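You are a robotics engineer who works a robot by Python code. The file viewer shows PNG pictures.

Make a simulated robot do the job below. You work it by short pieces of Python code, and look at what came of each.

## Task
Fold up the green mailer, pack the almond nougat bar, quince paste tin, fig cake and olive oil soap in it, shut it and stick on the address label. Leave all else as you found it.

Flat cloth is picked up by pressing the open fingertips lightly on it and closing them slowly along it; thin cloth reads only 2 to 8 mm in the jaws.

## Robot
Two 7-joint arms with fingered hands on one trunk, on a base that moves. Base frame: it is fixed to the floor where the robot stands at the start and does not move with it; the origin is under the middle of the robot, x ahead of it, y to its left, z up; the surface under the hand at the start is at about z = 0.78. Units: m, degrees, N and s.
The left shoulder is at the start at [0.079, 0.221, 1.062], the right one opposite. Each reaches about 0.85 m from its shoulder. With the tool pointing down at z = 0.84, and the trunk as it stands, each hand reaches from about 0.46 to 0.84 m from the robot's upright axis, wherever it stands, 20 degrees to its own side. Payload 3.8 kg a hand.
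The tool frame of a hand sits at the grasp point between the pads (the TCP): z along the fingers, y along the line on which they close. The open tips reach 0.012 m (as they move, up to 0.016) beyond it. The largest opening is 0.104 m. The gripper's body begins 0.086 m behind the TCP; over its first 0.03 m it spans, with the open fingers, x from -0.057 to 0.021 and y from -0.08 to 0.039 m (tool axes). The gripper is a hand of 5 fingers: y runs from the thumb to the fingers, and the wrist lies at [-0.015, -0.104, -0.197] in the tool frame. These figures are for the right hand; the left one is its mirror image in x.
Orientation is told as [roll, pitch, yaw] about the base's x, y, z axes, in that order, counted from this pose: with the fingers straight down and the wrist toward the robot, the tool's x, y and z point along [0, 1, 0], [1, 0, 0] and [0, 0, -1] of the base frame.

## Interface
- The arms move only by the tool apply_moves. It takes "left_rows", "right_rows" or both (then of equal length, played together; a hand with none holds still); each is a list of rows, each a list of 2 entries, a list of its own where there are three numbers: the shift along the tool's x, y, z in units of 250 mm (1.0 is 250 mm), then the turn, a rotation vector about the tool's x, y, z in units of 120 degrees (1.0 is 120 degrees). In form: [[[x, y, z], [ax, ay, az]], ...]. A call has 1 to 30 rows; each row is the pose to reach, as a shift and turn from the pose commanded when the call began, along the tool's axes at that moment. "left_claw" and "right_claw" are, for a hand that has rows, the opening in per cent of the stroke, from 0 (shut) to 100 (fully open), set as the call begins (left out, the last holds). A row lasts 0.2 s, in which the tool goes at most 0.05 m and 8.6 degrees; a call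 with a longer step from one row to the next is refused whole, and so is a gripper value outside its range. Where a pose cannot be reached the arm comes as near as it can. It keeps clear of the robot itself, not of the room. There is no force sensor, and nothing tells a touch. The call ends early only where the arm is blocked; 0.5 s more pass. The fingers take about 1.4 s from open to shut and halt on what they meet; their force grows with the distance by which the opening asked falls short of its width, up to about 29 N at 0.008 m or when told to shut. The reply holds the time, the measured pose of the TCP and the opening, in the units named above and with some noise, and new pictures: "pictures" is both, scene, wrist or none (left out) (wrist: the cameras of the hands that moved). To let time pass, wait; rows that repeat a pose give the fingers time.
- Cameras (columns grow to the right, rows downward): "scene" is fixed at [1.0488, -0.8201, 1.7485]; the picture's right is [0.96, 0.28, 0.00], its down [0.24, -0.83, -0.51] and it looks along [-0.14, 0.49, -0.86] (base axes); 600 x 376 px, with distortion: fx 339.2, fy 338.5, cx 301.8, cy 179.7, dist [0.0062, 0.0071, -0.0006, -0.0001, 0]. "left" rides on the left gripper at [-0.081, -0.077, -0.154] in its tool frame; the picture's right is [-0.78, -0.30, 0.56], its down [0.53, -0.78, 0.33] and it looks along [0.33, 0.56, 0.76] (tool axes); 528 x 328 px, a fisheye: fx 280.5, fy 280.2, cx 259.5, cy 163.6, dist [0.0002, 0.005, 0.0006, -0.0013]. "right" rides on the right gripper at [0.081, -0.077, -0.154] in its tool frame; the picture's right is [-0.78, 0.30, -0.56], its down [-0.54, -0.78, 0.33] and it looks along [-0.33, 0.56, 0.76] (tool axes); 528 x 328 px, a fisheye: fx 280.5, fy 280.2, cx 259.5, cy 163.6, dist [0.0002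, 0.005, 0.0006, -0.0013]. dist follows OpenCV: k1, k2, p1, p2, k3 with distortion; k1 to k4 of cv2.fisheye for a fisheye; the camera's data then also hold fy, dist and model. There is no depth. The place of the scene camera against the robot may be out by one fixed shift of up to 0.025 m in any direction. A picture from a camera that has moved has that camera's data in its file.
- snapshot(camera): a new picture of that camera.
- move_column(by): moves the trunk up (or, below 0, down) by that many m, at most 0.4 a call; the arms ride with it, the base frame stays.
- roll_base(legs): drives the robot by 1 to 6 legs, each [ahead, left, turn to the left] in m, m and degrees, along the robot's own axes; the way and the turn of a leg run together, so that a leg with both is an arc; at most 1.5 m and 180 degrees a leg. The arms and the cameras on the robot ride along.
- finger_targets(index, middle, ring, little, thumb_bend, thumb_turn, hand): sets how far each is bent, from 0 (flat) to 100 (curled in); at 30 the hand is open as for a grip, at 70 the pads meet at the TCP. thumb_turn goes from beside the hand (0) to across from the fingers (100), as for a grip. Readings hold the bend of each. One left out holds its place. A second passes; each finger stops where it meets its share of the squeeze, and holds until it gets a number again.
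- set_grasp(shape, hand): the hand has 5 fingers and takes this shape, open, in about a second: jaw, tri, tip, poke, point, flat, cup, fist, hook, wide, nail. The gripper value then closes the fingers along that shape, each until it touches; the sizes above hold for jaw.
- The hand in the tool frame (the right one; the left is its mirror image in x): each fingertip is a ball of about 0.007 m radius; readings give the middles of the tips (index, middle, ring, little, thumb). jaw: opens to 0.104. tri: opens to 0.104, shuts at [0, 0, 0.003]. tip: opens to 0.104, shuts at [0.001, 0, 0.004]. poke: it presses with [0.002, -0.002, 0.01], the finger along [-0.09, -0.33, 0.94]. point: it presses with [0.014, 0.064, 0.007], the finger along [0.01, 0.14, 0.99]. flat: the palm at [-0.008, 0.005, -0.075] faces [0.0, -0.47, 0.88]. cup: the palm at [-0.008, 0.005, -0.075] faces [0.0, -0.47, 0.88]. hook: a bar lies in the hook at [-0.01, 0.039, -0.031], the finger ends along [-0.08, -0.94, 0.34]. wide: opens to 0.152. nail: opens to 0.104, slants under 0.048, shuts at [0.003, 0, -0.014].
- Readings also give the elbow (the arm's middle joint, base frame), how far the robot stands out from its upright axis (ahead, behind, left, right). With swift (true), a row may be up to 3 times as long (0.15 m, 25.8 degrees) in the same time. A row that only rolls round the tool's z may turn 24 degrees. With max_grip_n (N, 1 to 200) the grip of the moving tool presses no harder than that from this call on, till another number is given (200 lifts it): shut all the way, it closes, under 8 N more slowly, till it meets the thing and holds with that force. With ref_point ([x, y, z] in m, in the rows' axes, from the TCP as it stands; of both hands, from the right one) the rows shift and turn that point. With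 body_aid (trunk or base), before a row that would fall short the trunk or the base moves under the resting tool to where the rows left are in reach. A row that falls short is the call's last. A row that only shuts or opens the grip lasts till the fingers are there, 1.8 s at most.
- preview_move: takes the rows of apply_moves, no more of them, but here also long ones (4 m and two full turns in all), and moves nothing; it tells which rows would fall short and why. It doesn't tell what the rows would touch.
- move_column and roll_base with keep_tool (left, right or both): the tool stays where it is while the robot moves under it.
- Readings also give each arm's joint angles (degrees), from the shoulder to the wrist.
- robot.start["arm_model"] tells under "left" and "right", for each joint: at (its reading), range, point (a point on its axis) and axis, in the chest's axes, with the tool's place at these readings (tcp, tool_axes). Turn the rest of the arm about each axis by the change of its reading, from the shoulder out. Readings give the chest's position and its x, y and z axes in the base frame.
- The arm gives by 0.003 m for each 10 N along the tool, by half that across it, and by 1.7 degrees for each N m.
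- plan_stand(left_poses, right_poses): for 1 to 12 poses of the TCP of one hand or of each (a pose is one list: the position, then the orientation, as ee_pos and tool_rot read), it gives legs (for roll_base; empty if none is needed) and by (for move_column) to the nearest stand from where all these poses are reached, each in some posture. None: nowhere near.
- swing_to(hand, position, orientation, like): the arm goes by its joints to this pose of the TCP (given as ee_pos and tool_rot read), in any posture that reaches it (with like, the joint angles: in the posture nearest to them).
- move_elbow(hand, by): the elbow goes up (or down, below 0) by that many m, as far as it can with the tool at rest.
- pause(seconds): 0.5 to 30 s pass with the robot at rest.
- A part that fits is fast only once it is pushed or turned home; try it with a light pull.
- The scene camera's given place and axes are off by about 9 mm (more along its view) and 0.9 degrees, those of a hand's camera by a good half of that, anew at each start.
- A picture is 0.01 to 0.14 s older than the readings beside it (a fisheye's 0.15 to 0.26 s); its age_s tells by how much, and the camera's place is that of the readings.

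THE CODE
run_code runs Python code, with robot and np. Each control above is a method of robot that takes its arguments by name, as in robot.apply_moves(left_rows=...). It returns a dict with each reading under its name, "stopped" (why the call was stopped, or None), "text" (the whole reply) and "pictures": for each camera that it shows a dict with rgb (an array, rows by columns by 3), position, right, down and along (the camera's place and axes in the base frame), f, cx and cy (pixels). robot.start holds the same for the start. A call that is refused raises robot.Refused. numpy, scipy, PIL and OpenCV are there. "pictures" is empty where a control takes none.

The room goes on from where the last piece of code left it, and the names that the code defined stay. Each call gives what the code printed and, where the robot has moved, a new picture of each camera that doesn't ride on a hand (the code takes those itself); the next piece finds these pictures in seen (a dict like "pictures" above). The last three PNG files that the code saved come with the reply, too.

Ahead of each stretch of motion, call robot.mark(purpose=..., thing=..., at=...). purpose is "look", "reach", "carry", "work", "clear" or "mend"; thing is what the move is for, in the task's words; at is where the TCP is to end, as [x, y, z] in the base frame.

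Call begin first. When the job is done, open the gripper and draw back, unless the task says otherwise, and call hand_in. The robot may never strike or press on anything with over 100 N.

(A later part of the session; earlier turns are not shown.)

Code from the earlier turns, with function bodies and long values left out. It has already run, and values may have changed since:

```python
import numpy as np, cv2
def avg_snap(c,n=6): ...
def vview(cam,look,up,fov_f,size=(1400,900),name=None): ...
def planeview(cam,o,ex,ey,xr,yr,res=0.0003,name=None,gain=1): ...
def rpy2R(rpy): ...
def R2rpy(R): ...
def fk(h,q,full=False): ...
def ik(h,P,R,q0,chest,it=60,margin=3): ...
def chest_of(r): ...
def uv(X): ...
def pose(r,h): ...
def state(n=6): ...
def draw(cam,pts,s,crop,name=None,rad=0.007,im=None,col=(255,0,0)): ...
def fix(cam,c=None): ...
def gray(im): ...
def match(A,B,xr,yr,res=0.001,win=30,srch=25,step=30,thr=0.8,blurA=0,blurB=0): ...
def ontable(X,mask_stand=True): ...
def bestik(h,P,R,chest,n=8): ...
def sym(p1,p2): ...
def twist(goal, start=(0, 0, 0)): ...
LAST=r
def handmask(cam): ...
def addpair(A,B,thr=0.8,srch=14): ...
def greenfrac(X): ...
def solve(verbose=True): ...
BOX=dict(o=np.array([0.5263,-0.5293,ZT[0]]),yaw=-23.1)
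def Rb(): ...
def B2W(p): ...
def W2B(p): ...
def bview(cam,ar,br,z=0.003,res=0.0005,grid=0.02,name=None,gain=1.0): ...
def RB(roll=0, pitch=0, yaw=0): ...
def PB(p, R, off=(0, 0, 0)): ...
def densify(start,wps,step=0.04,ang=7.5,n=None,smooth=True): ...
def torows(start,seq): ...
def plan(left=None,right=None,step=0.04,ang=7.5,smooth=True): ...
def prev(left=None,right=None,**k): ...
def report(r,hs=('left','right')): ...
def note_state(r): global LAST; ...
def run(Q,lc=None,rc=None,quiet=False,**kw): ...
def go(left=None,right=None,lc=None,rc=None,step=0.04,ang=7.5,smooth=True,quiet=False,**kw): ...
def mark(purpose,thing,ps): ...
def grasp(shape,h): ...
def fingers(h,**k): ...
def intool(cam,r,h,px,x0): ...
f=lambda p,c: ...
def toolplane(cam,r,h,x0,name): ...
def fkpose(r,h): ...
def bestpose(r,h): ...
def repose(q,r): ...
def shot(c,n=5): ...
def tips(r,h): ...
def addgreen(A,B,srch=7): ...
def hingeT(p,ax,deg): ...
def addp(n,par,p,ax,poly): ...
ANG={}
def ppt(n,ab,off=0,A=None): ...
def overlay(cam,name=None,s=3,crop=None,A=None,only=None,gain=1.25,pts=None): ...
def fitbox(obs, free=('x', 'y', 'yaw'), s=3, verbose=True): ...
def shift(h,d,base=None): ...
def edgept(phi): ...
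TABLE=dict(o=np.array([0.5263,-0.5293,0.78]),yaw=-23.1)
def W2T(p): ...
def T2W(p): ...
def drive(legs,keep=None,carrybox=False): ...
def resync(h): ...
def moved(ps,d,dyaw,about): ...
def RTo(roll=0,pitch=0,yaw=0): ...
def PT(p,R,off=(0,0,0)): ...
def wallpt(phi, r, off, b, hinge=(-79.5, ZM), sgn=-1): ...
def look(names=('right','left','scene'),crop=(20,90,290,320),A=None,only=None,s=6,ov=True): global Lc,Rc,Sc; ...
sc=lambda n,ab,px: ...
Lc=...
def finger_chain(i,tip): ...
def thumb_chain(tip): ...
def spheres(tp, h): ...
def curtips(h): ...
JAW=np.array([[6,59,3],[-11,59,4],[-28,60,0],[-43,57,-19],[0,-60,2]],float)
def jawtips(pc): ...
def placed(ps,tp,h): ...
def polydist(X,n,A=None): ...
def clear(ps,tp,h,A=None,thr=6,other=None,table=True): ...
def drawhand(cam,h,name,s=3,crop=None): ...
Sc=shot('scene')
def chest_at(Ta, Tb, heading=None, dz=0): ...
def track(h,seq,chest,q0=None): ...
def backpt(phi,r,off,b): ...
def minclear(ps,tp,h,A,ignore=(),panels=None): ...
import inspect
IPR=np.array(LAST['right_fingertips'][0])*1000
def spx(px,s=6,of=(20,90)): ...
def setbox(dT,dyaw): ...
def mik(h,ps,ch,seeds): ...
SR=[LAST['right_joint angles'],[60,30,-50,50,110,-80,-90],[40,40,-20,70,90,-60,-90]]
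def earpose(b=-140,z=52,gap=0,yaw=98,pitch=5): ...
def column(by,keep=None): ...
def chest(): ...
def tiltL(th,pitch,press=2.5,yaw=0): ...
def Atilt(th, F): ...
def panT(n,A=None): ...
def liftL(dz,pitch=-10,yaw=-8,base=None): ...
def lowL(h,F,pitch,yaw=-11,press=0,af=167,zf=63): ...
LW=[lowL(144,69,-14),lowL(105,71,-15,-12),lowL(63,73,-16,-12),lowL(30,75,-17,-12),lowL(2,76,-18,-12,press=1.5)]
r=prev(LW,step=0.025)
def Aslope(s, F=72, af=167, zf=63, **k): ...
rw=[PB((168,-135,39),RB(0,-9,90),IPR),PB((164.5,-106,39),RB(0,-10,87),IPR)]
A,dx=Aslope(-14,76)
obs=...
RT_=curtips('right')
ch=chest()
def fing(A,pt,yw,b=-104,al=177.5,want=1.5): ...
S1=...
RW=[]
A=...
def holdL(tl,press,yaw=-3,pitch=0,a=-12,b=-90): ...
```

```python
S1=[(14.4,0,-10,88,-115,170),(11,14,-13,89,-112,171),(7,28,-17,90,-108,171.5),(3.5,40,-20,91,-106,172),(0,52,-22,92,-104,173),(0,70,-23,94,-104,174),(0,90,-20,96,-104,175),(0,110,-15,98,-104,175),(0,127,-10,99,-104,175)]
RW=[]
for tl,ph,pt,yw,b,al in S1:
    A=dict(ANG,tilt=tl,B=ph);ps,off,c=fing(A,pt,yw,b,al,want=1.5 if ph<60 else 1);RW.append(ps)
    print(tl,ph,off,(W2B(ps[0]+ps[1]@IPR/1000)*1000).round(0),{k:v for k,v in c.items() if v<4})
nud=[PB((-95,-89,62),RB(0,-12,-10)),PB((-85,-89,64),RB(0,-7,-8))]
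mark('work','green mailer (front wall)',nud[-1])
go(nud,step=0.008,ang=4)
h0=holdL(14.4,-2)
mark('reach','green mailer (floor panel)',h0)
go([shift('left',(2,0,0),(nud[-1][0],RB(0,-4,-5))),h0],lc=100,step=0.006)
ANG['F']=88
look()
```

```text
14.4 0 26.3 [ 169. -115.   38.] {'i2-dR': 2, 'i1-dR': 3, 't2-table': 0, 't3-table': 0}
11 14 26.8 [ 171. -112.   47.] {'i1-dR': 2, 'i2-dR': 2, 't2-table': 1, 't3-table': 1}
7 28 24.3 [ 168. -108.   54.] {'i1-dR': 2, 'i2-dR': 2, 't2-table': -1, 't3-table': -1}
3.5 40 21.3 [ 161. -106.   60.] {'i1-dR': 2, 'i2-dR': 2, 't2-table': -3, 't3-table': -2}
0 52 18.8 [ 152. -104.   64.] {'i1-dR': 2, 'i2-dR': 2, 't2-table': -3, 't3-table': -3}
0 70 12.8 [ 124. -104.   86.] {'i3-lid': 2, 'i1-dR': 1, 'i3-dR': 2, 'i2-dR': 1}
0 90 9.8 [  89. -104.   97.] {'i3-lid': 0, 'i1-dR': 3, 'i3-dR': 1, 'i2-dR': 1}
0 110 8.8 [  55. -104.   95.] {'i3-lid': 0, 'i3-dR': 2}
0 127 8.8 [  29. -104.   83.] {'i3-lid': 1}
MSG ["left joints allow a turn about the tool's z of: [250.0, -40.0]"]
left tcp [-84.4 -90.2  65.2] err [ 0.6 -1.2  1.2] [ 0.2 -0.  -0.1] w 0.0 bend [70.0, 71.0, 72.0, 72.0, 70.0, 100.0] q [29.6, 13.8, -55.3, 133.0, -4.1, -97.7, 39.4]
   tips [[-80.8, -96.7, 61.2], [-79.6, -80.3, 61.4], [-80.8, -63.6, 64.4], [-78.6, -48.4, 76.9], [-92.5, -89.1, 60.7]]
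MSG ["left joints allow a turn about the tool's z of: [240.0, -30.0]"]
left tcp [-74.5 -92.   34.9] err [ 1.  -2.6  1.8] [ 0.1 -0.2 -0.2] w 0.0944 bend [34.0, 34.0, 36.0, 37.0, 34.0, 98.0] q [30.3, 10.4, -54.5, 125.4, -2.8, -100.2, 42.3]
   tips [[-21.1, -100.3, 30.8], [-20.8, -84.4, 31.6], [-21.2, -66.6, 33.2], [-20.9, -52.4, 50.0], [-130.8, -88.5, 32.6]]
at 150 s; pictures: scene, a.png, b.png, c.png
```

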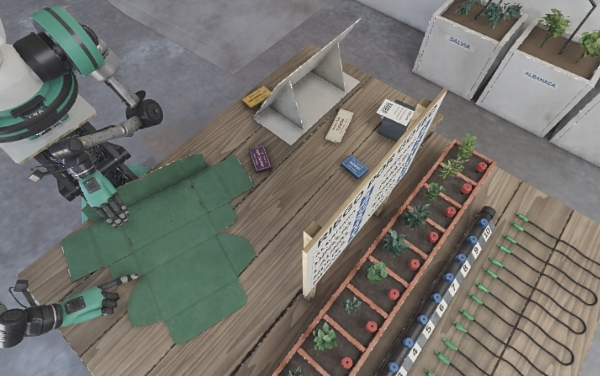

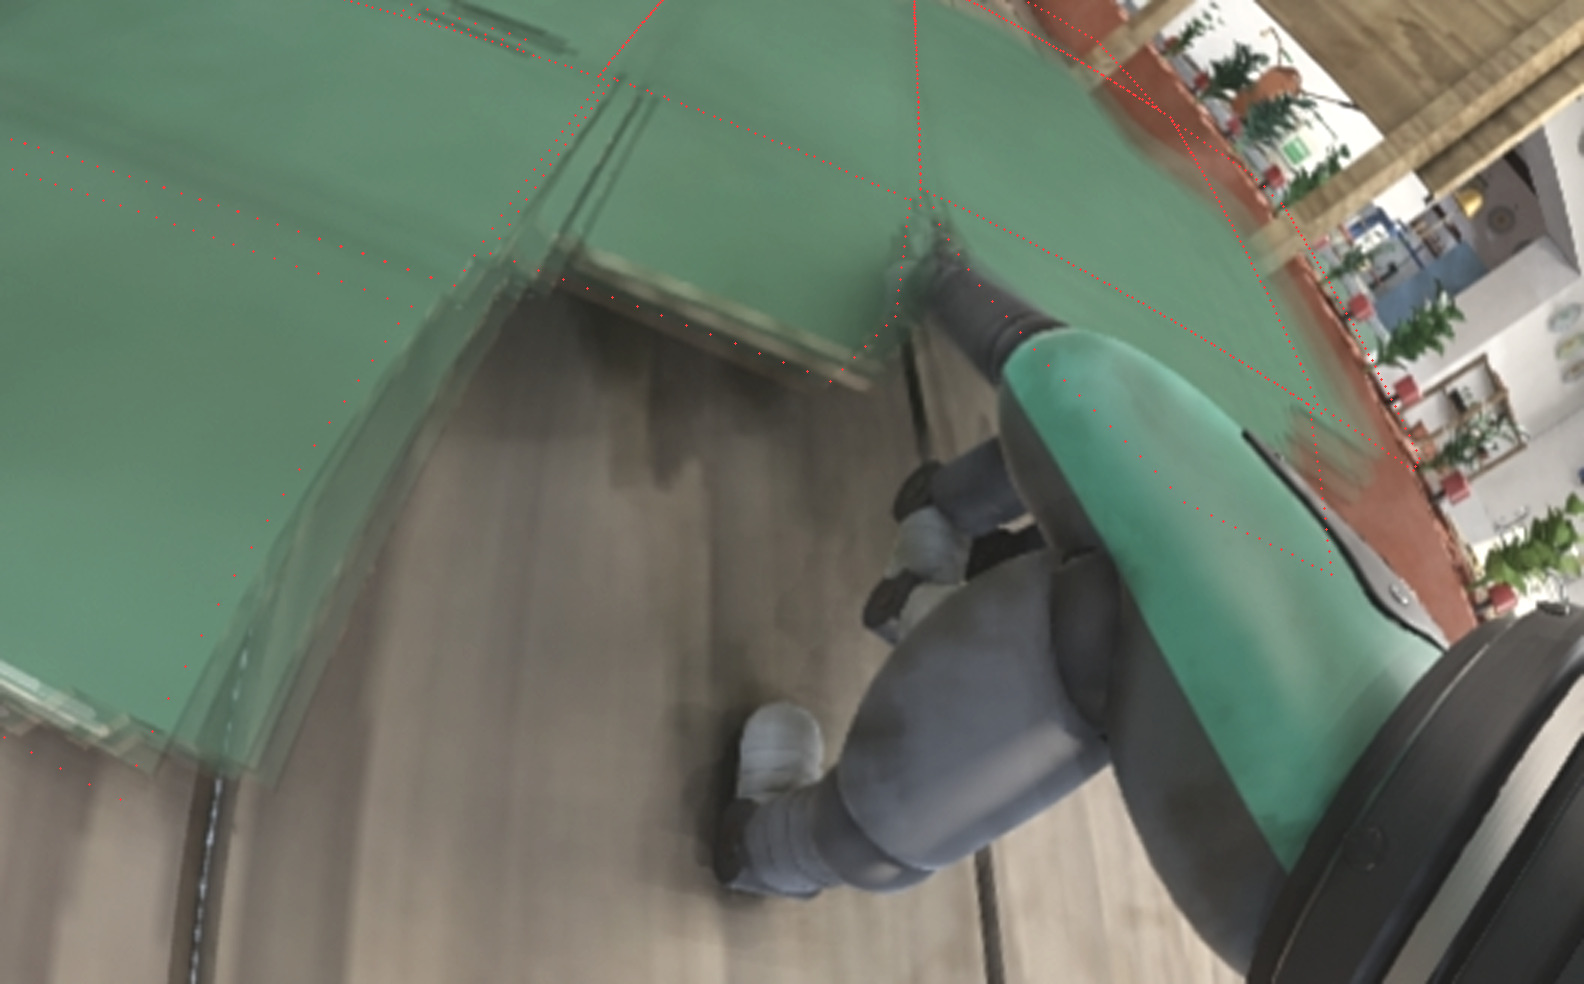

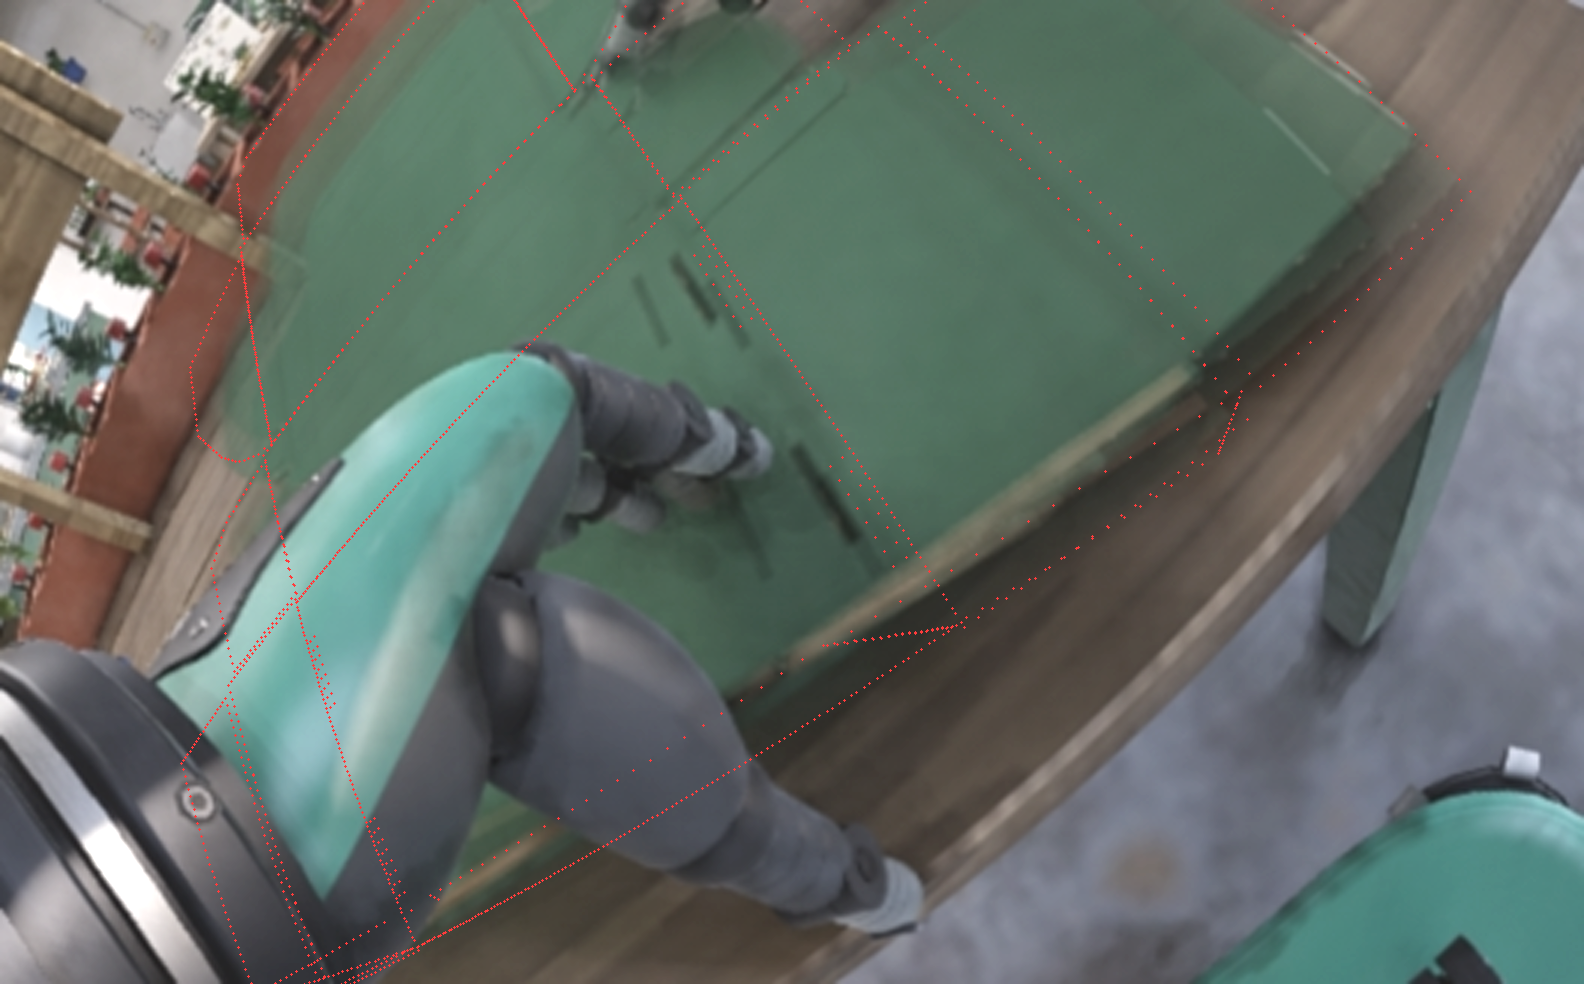

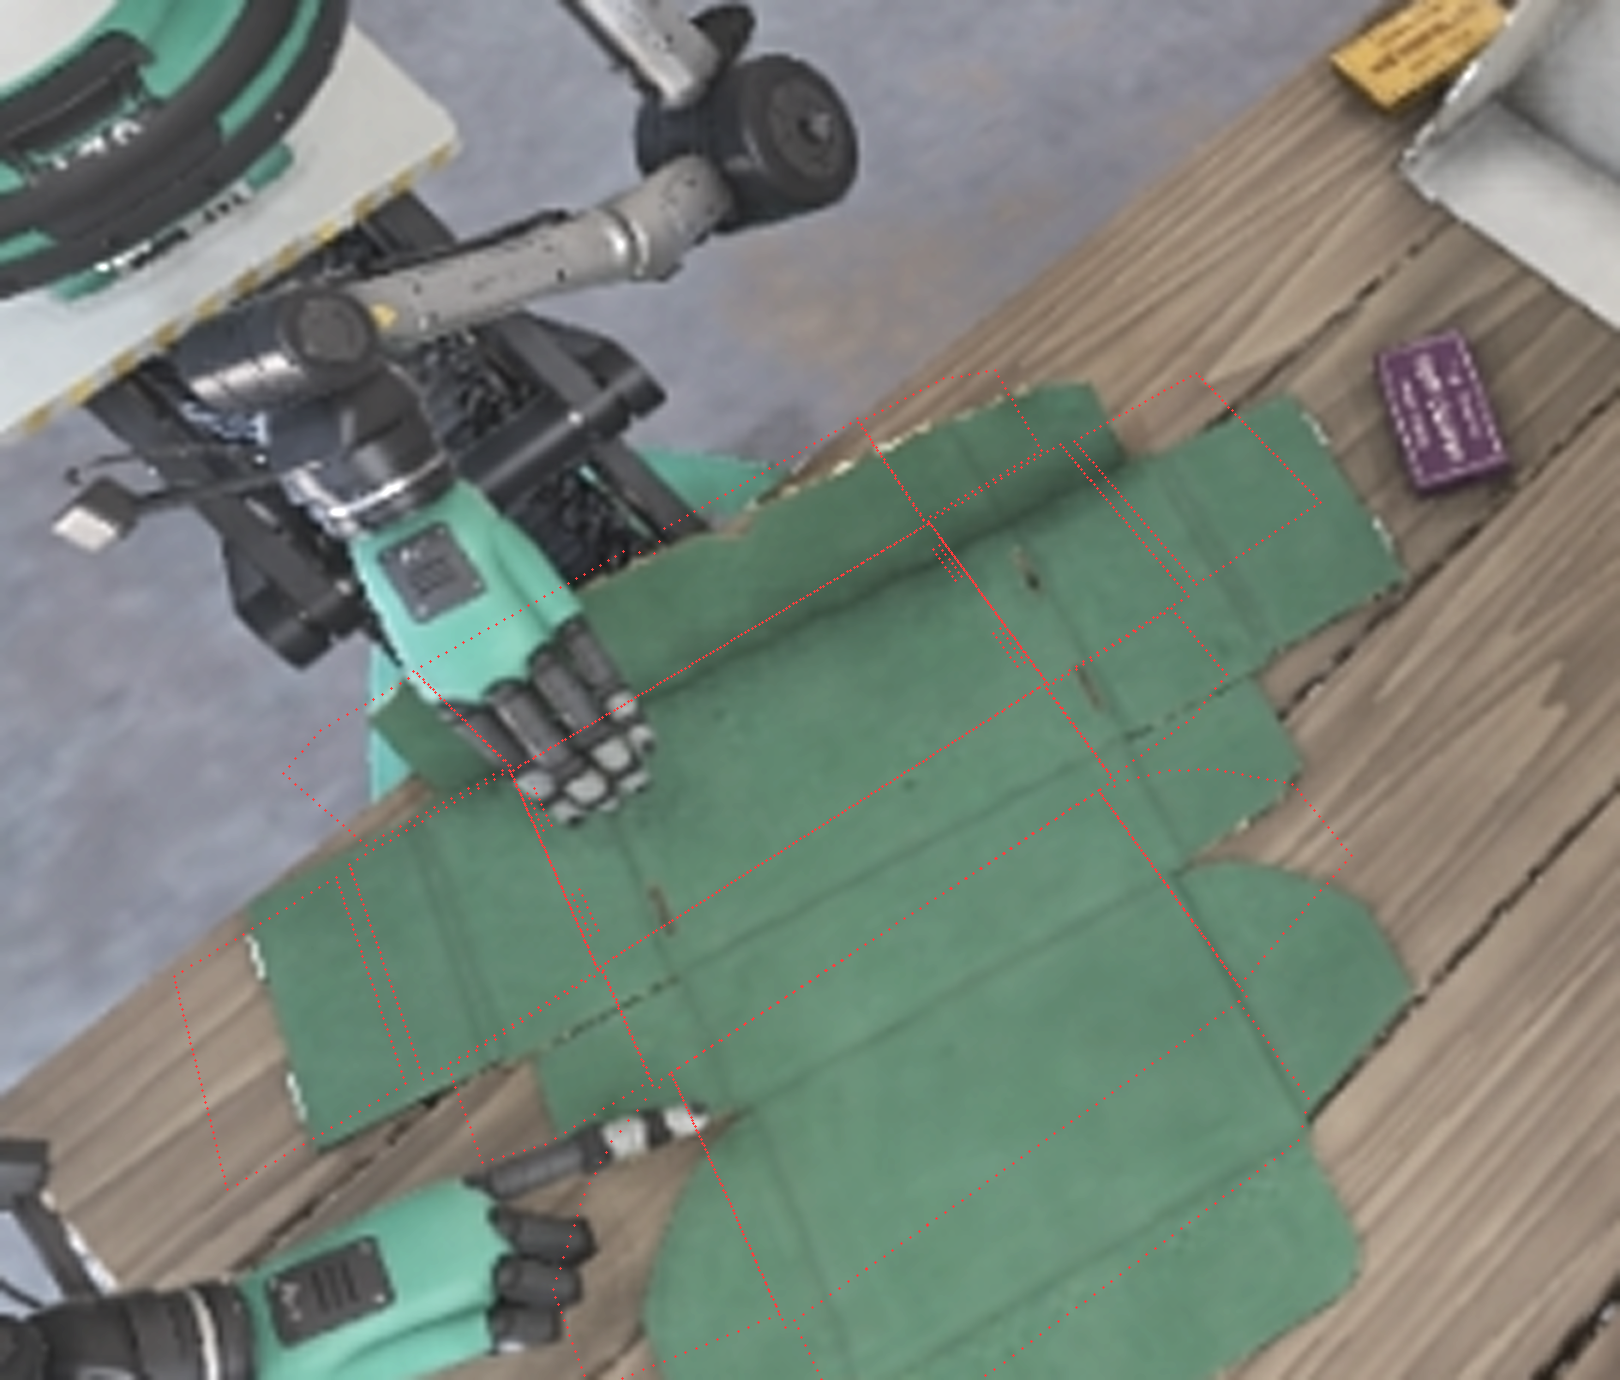

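```python
ANG.update(tilt=0,B=0,lid=0)
look(ov=False)
r=robot.snapshot(camera='scene');print(r['time_s']);note_state(r);report(LAST)
```

```text
Traceback (most recent call last):
  File "code82", line 3, in <module>
    r=robot.snapshot(camera='scene');print(r['time_s']);note_state(r);report(LAST)
                                           ~^^^^^^^^^^
KeyError: 'time_s'
at 161 s; pictures: a.png, b.png, c.png
```

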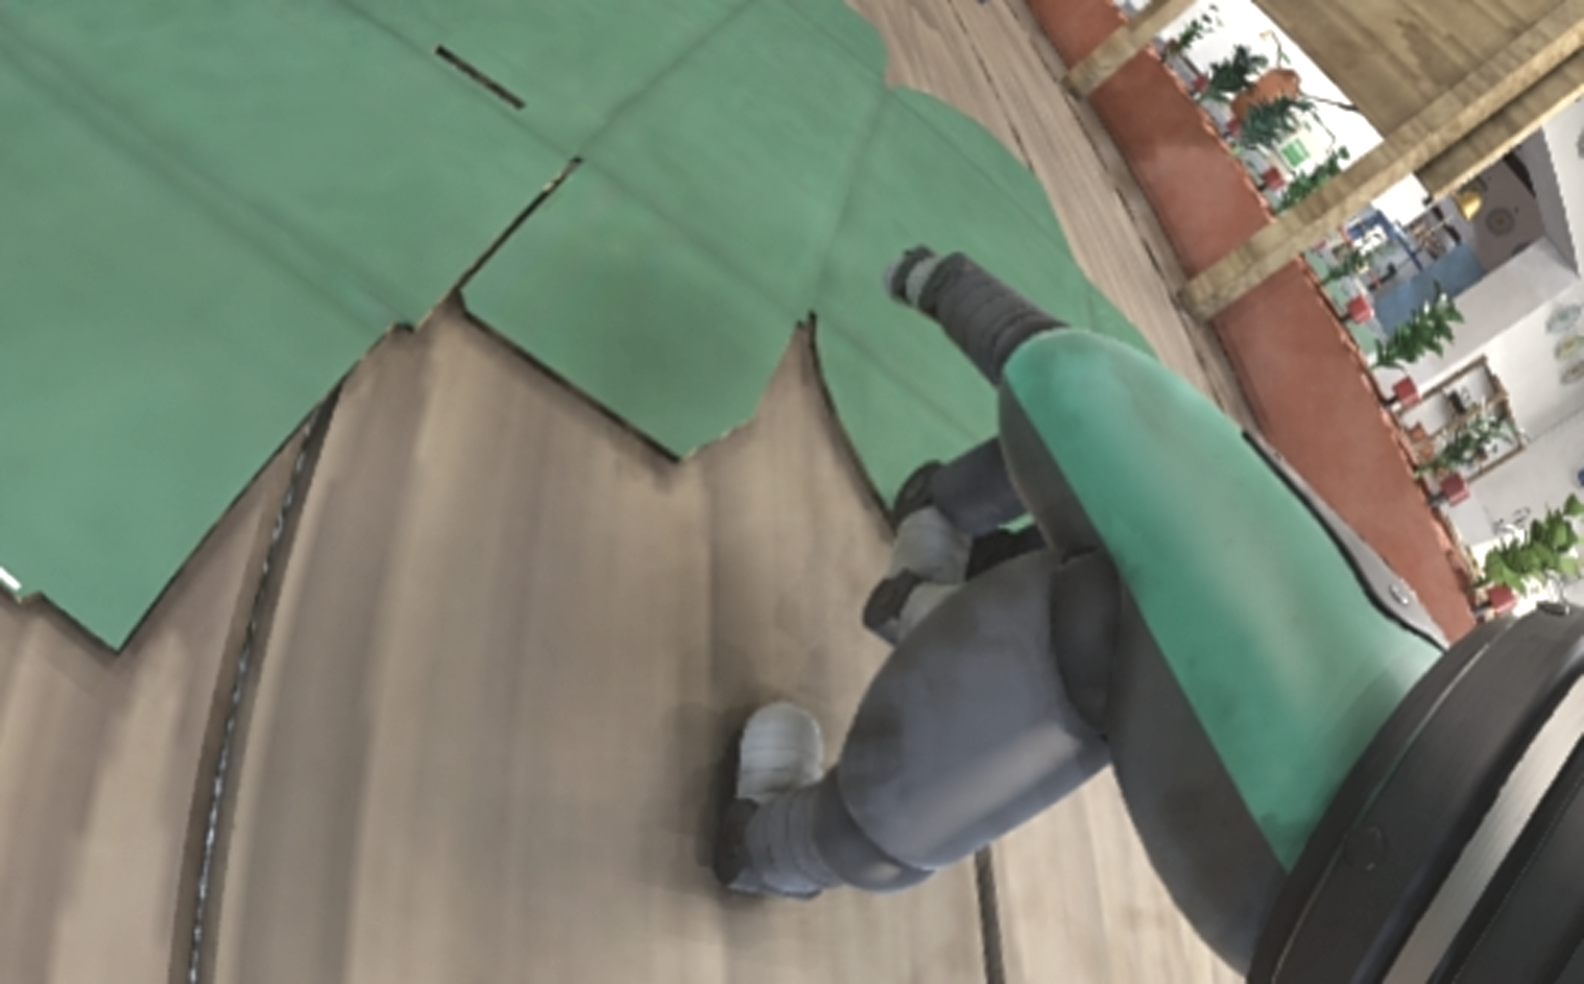

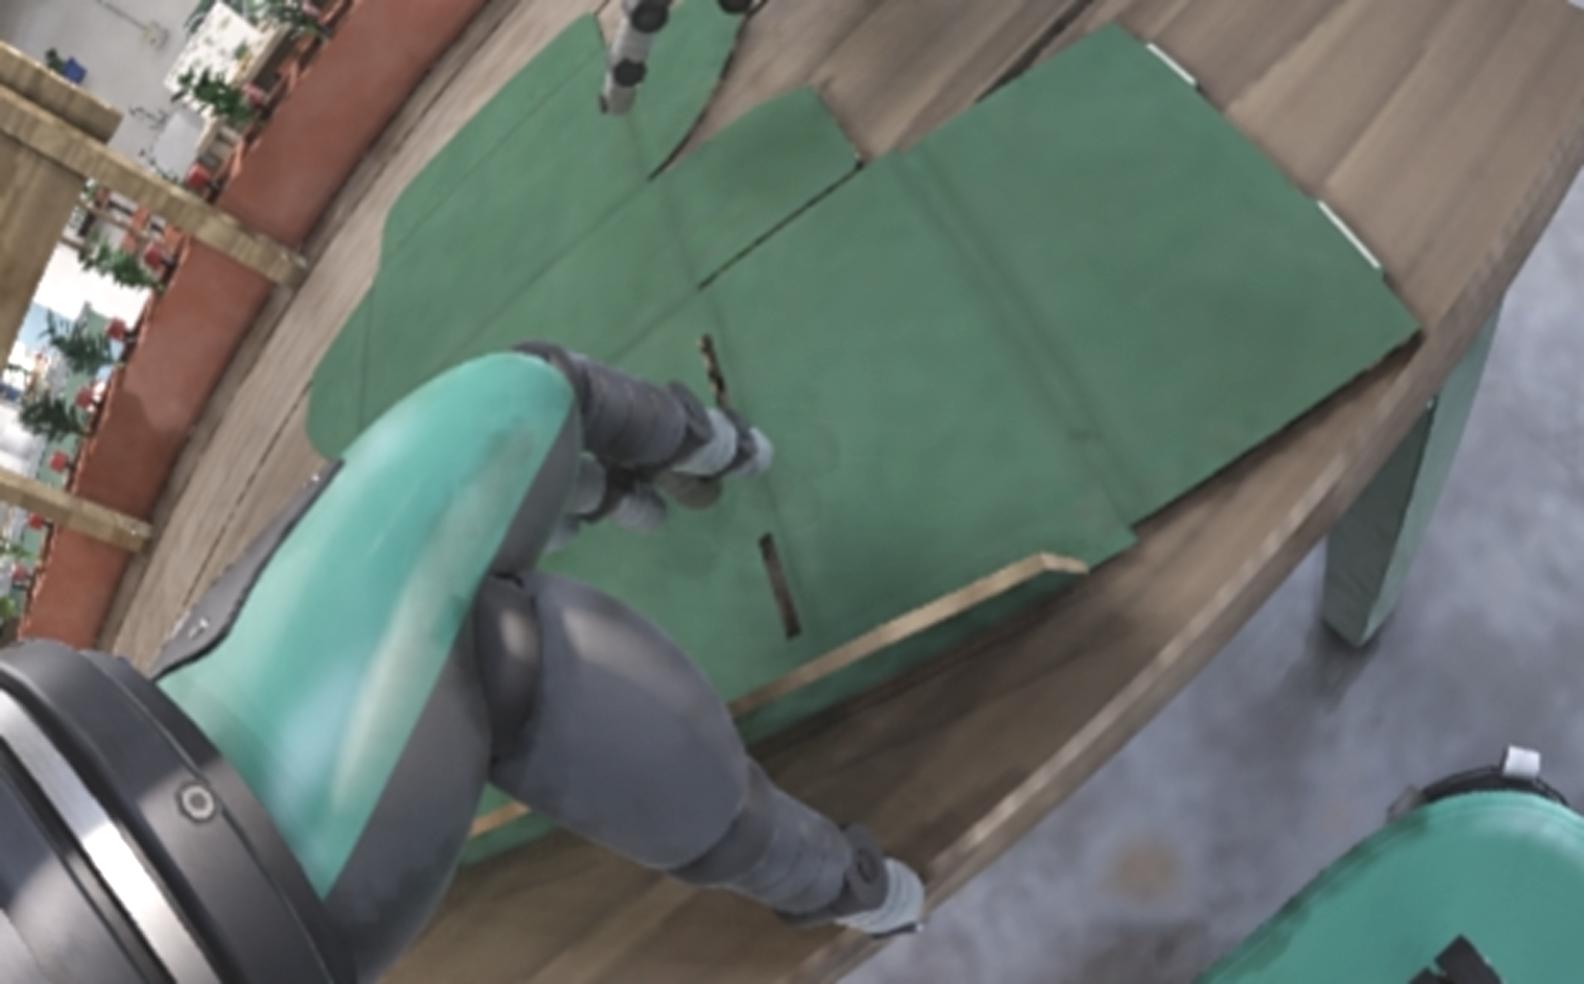

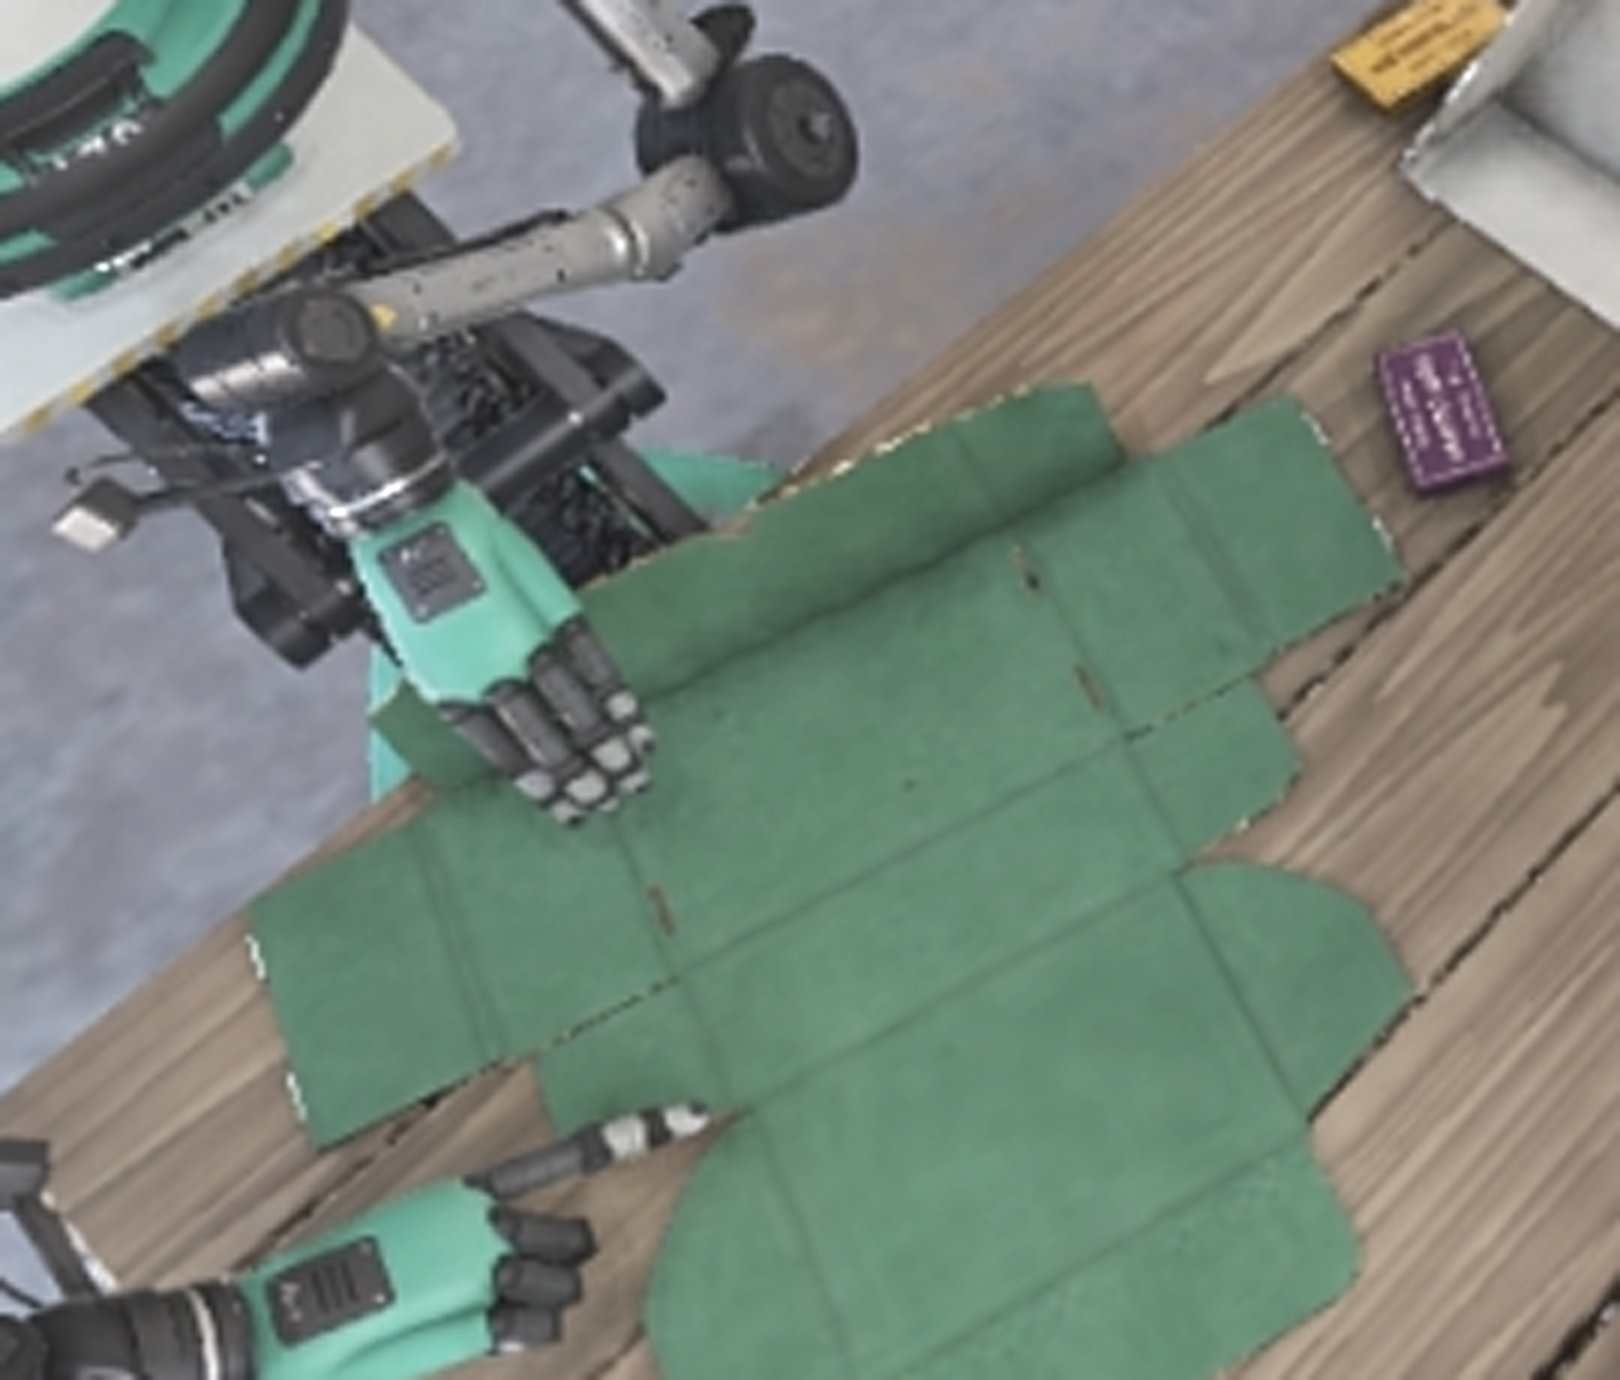

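```python
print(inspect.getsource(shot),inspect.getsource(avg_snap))
obs=[sc('iR',(74,-295),(318,1152)),sc('iR',(-74,-295),(245,907)),sc('iL',(-74,295),(1291,391)),sc('iL',(74,295),(1407,579)),sc('dL',(286,187),(1412,987)),sc('eBL',(145,196),(1302,763)),sc('eFL',(-146,196),(1089,381)),sc('eFR',(-146,-196),(368,716)),sc('lid',(163,112),(1177,873)),sc('lid',(317,112),(1304,1117)),
(Rc,'eBR',(145,-196),(680,460)),(Rc,'lid',(163,-112),(812,314)),(Rc,'iR',(74,-295),(119,652)),(Rc,'oR',(81,-122.5),(577,158)),
(Lc,'iR',(-74,-295),(1422,330)),(Lc,'iR',(74,-295),(1115,21)),(Lc,'eBR',(145,-196),(813,86)),(Lc,'eFR',(-146,-196),(1045,560)),(Lc,'oR',(81,-122.5),(700,288))]
fitbox(obs,free=('x','y','yaw','F','eFR'))
print(W2T(BOX['o']),BOX['yaw']-TABLE['yaw']);report(LAST)
overlay(Lc,'b.png');overlay(Sc,'c.png',5,(0,90,290,360))
```

```text
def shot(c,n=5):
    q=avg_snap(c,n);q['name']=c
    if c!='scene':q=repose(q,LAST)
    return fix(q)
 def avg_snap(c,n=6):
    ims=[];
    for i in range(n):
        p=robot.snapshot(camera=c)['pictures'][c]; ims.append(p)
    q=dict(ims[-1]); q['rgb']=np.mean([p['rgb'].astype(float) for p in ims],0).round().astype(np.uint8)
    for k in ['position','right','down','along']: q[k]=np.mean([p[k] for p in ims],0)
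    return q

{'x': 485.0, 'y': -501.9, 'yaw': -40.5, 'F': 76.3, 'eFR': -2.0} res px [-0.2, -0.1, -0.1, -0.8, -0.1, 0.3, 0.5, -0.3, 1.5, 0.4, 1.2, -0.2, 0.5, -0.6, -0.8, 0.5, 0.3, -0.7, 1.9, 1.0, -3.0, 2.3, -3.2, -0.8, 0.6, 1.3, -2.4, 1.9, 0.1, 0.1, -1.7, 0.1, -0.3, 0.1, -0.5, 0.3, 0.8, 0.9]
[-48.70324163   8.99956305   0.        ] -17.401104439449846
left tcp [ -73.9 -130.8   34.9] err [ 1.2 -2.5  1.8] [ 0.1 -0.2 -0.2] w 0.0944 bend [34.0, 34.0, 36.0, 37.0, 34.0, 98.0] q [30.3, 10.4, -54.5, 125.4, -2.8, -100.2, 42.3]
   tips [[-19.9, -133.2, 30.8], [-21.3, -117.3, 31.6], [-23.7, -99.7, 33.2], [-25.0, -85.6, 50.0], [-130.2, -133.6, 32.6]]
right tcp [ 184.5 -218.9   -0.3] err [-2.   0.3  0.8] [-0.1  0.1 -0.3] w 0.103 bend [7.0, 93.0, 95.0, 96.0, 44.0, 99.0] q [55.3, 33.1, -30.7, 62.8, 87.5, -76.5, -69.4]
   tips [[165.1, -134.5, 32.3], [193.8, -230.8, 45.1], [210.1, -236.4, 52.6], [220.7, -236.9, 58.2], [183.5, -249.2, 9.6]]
at 161 s; pictures: b.png, c.png
```

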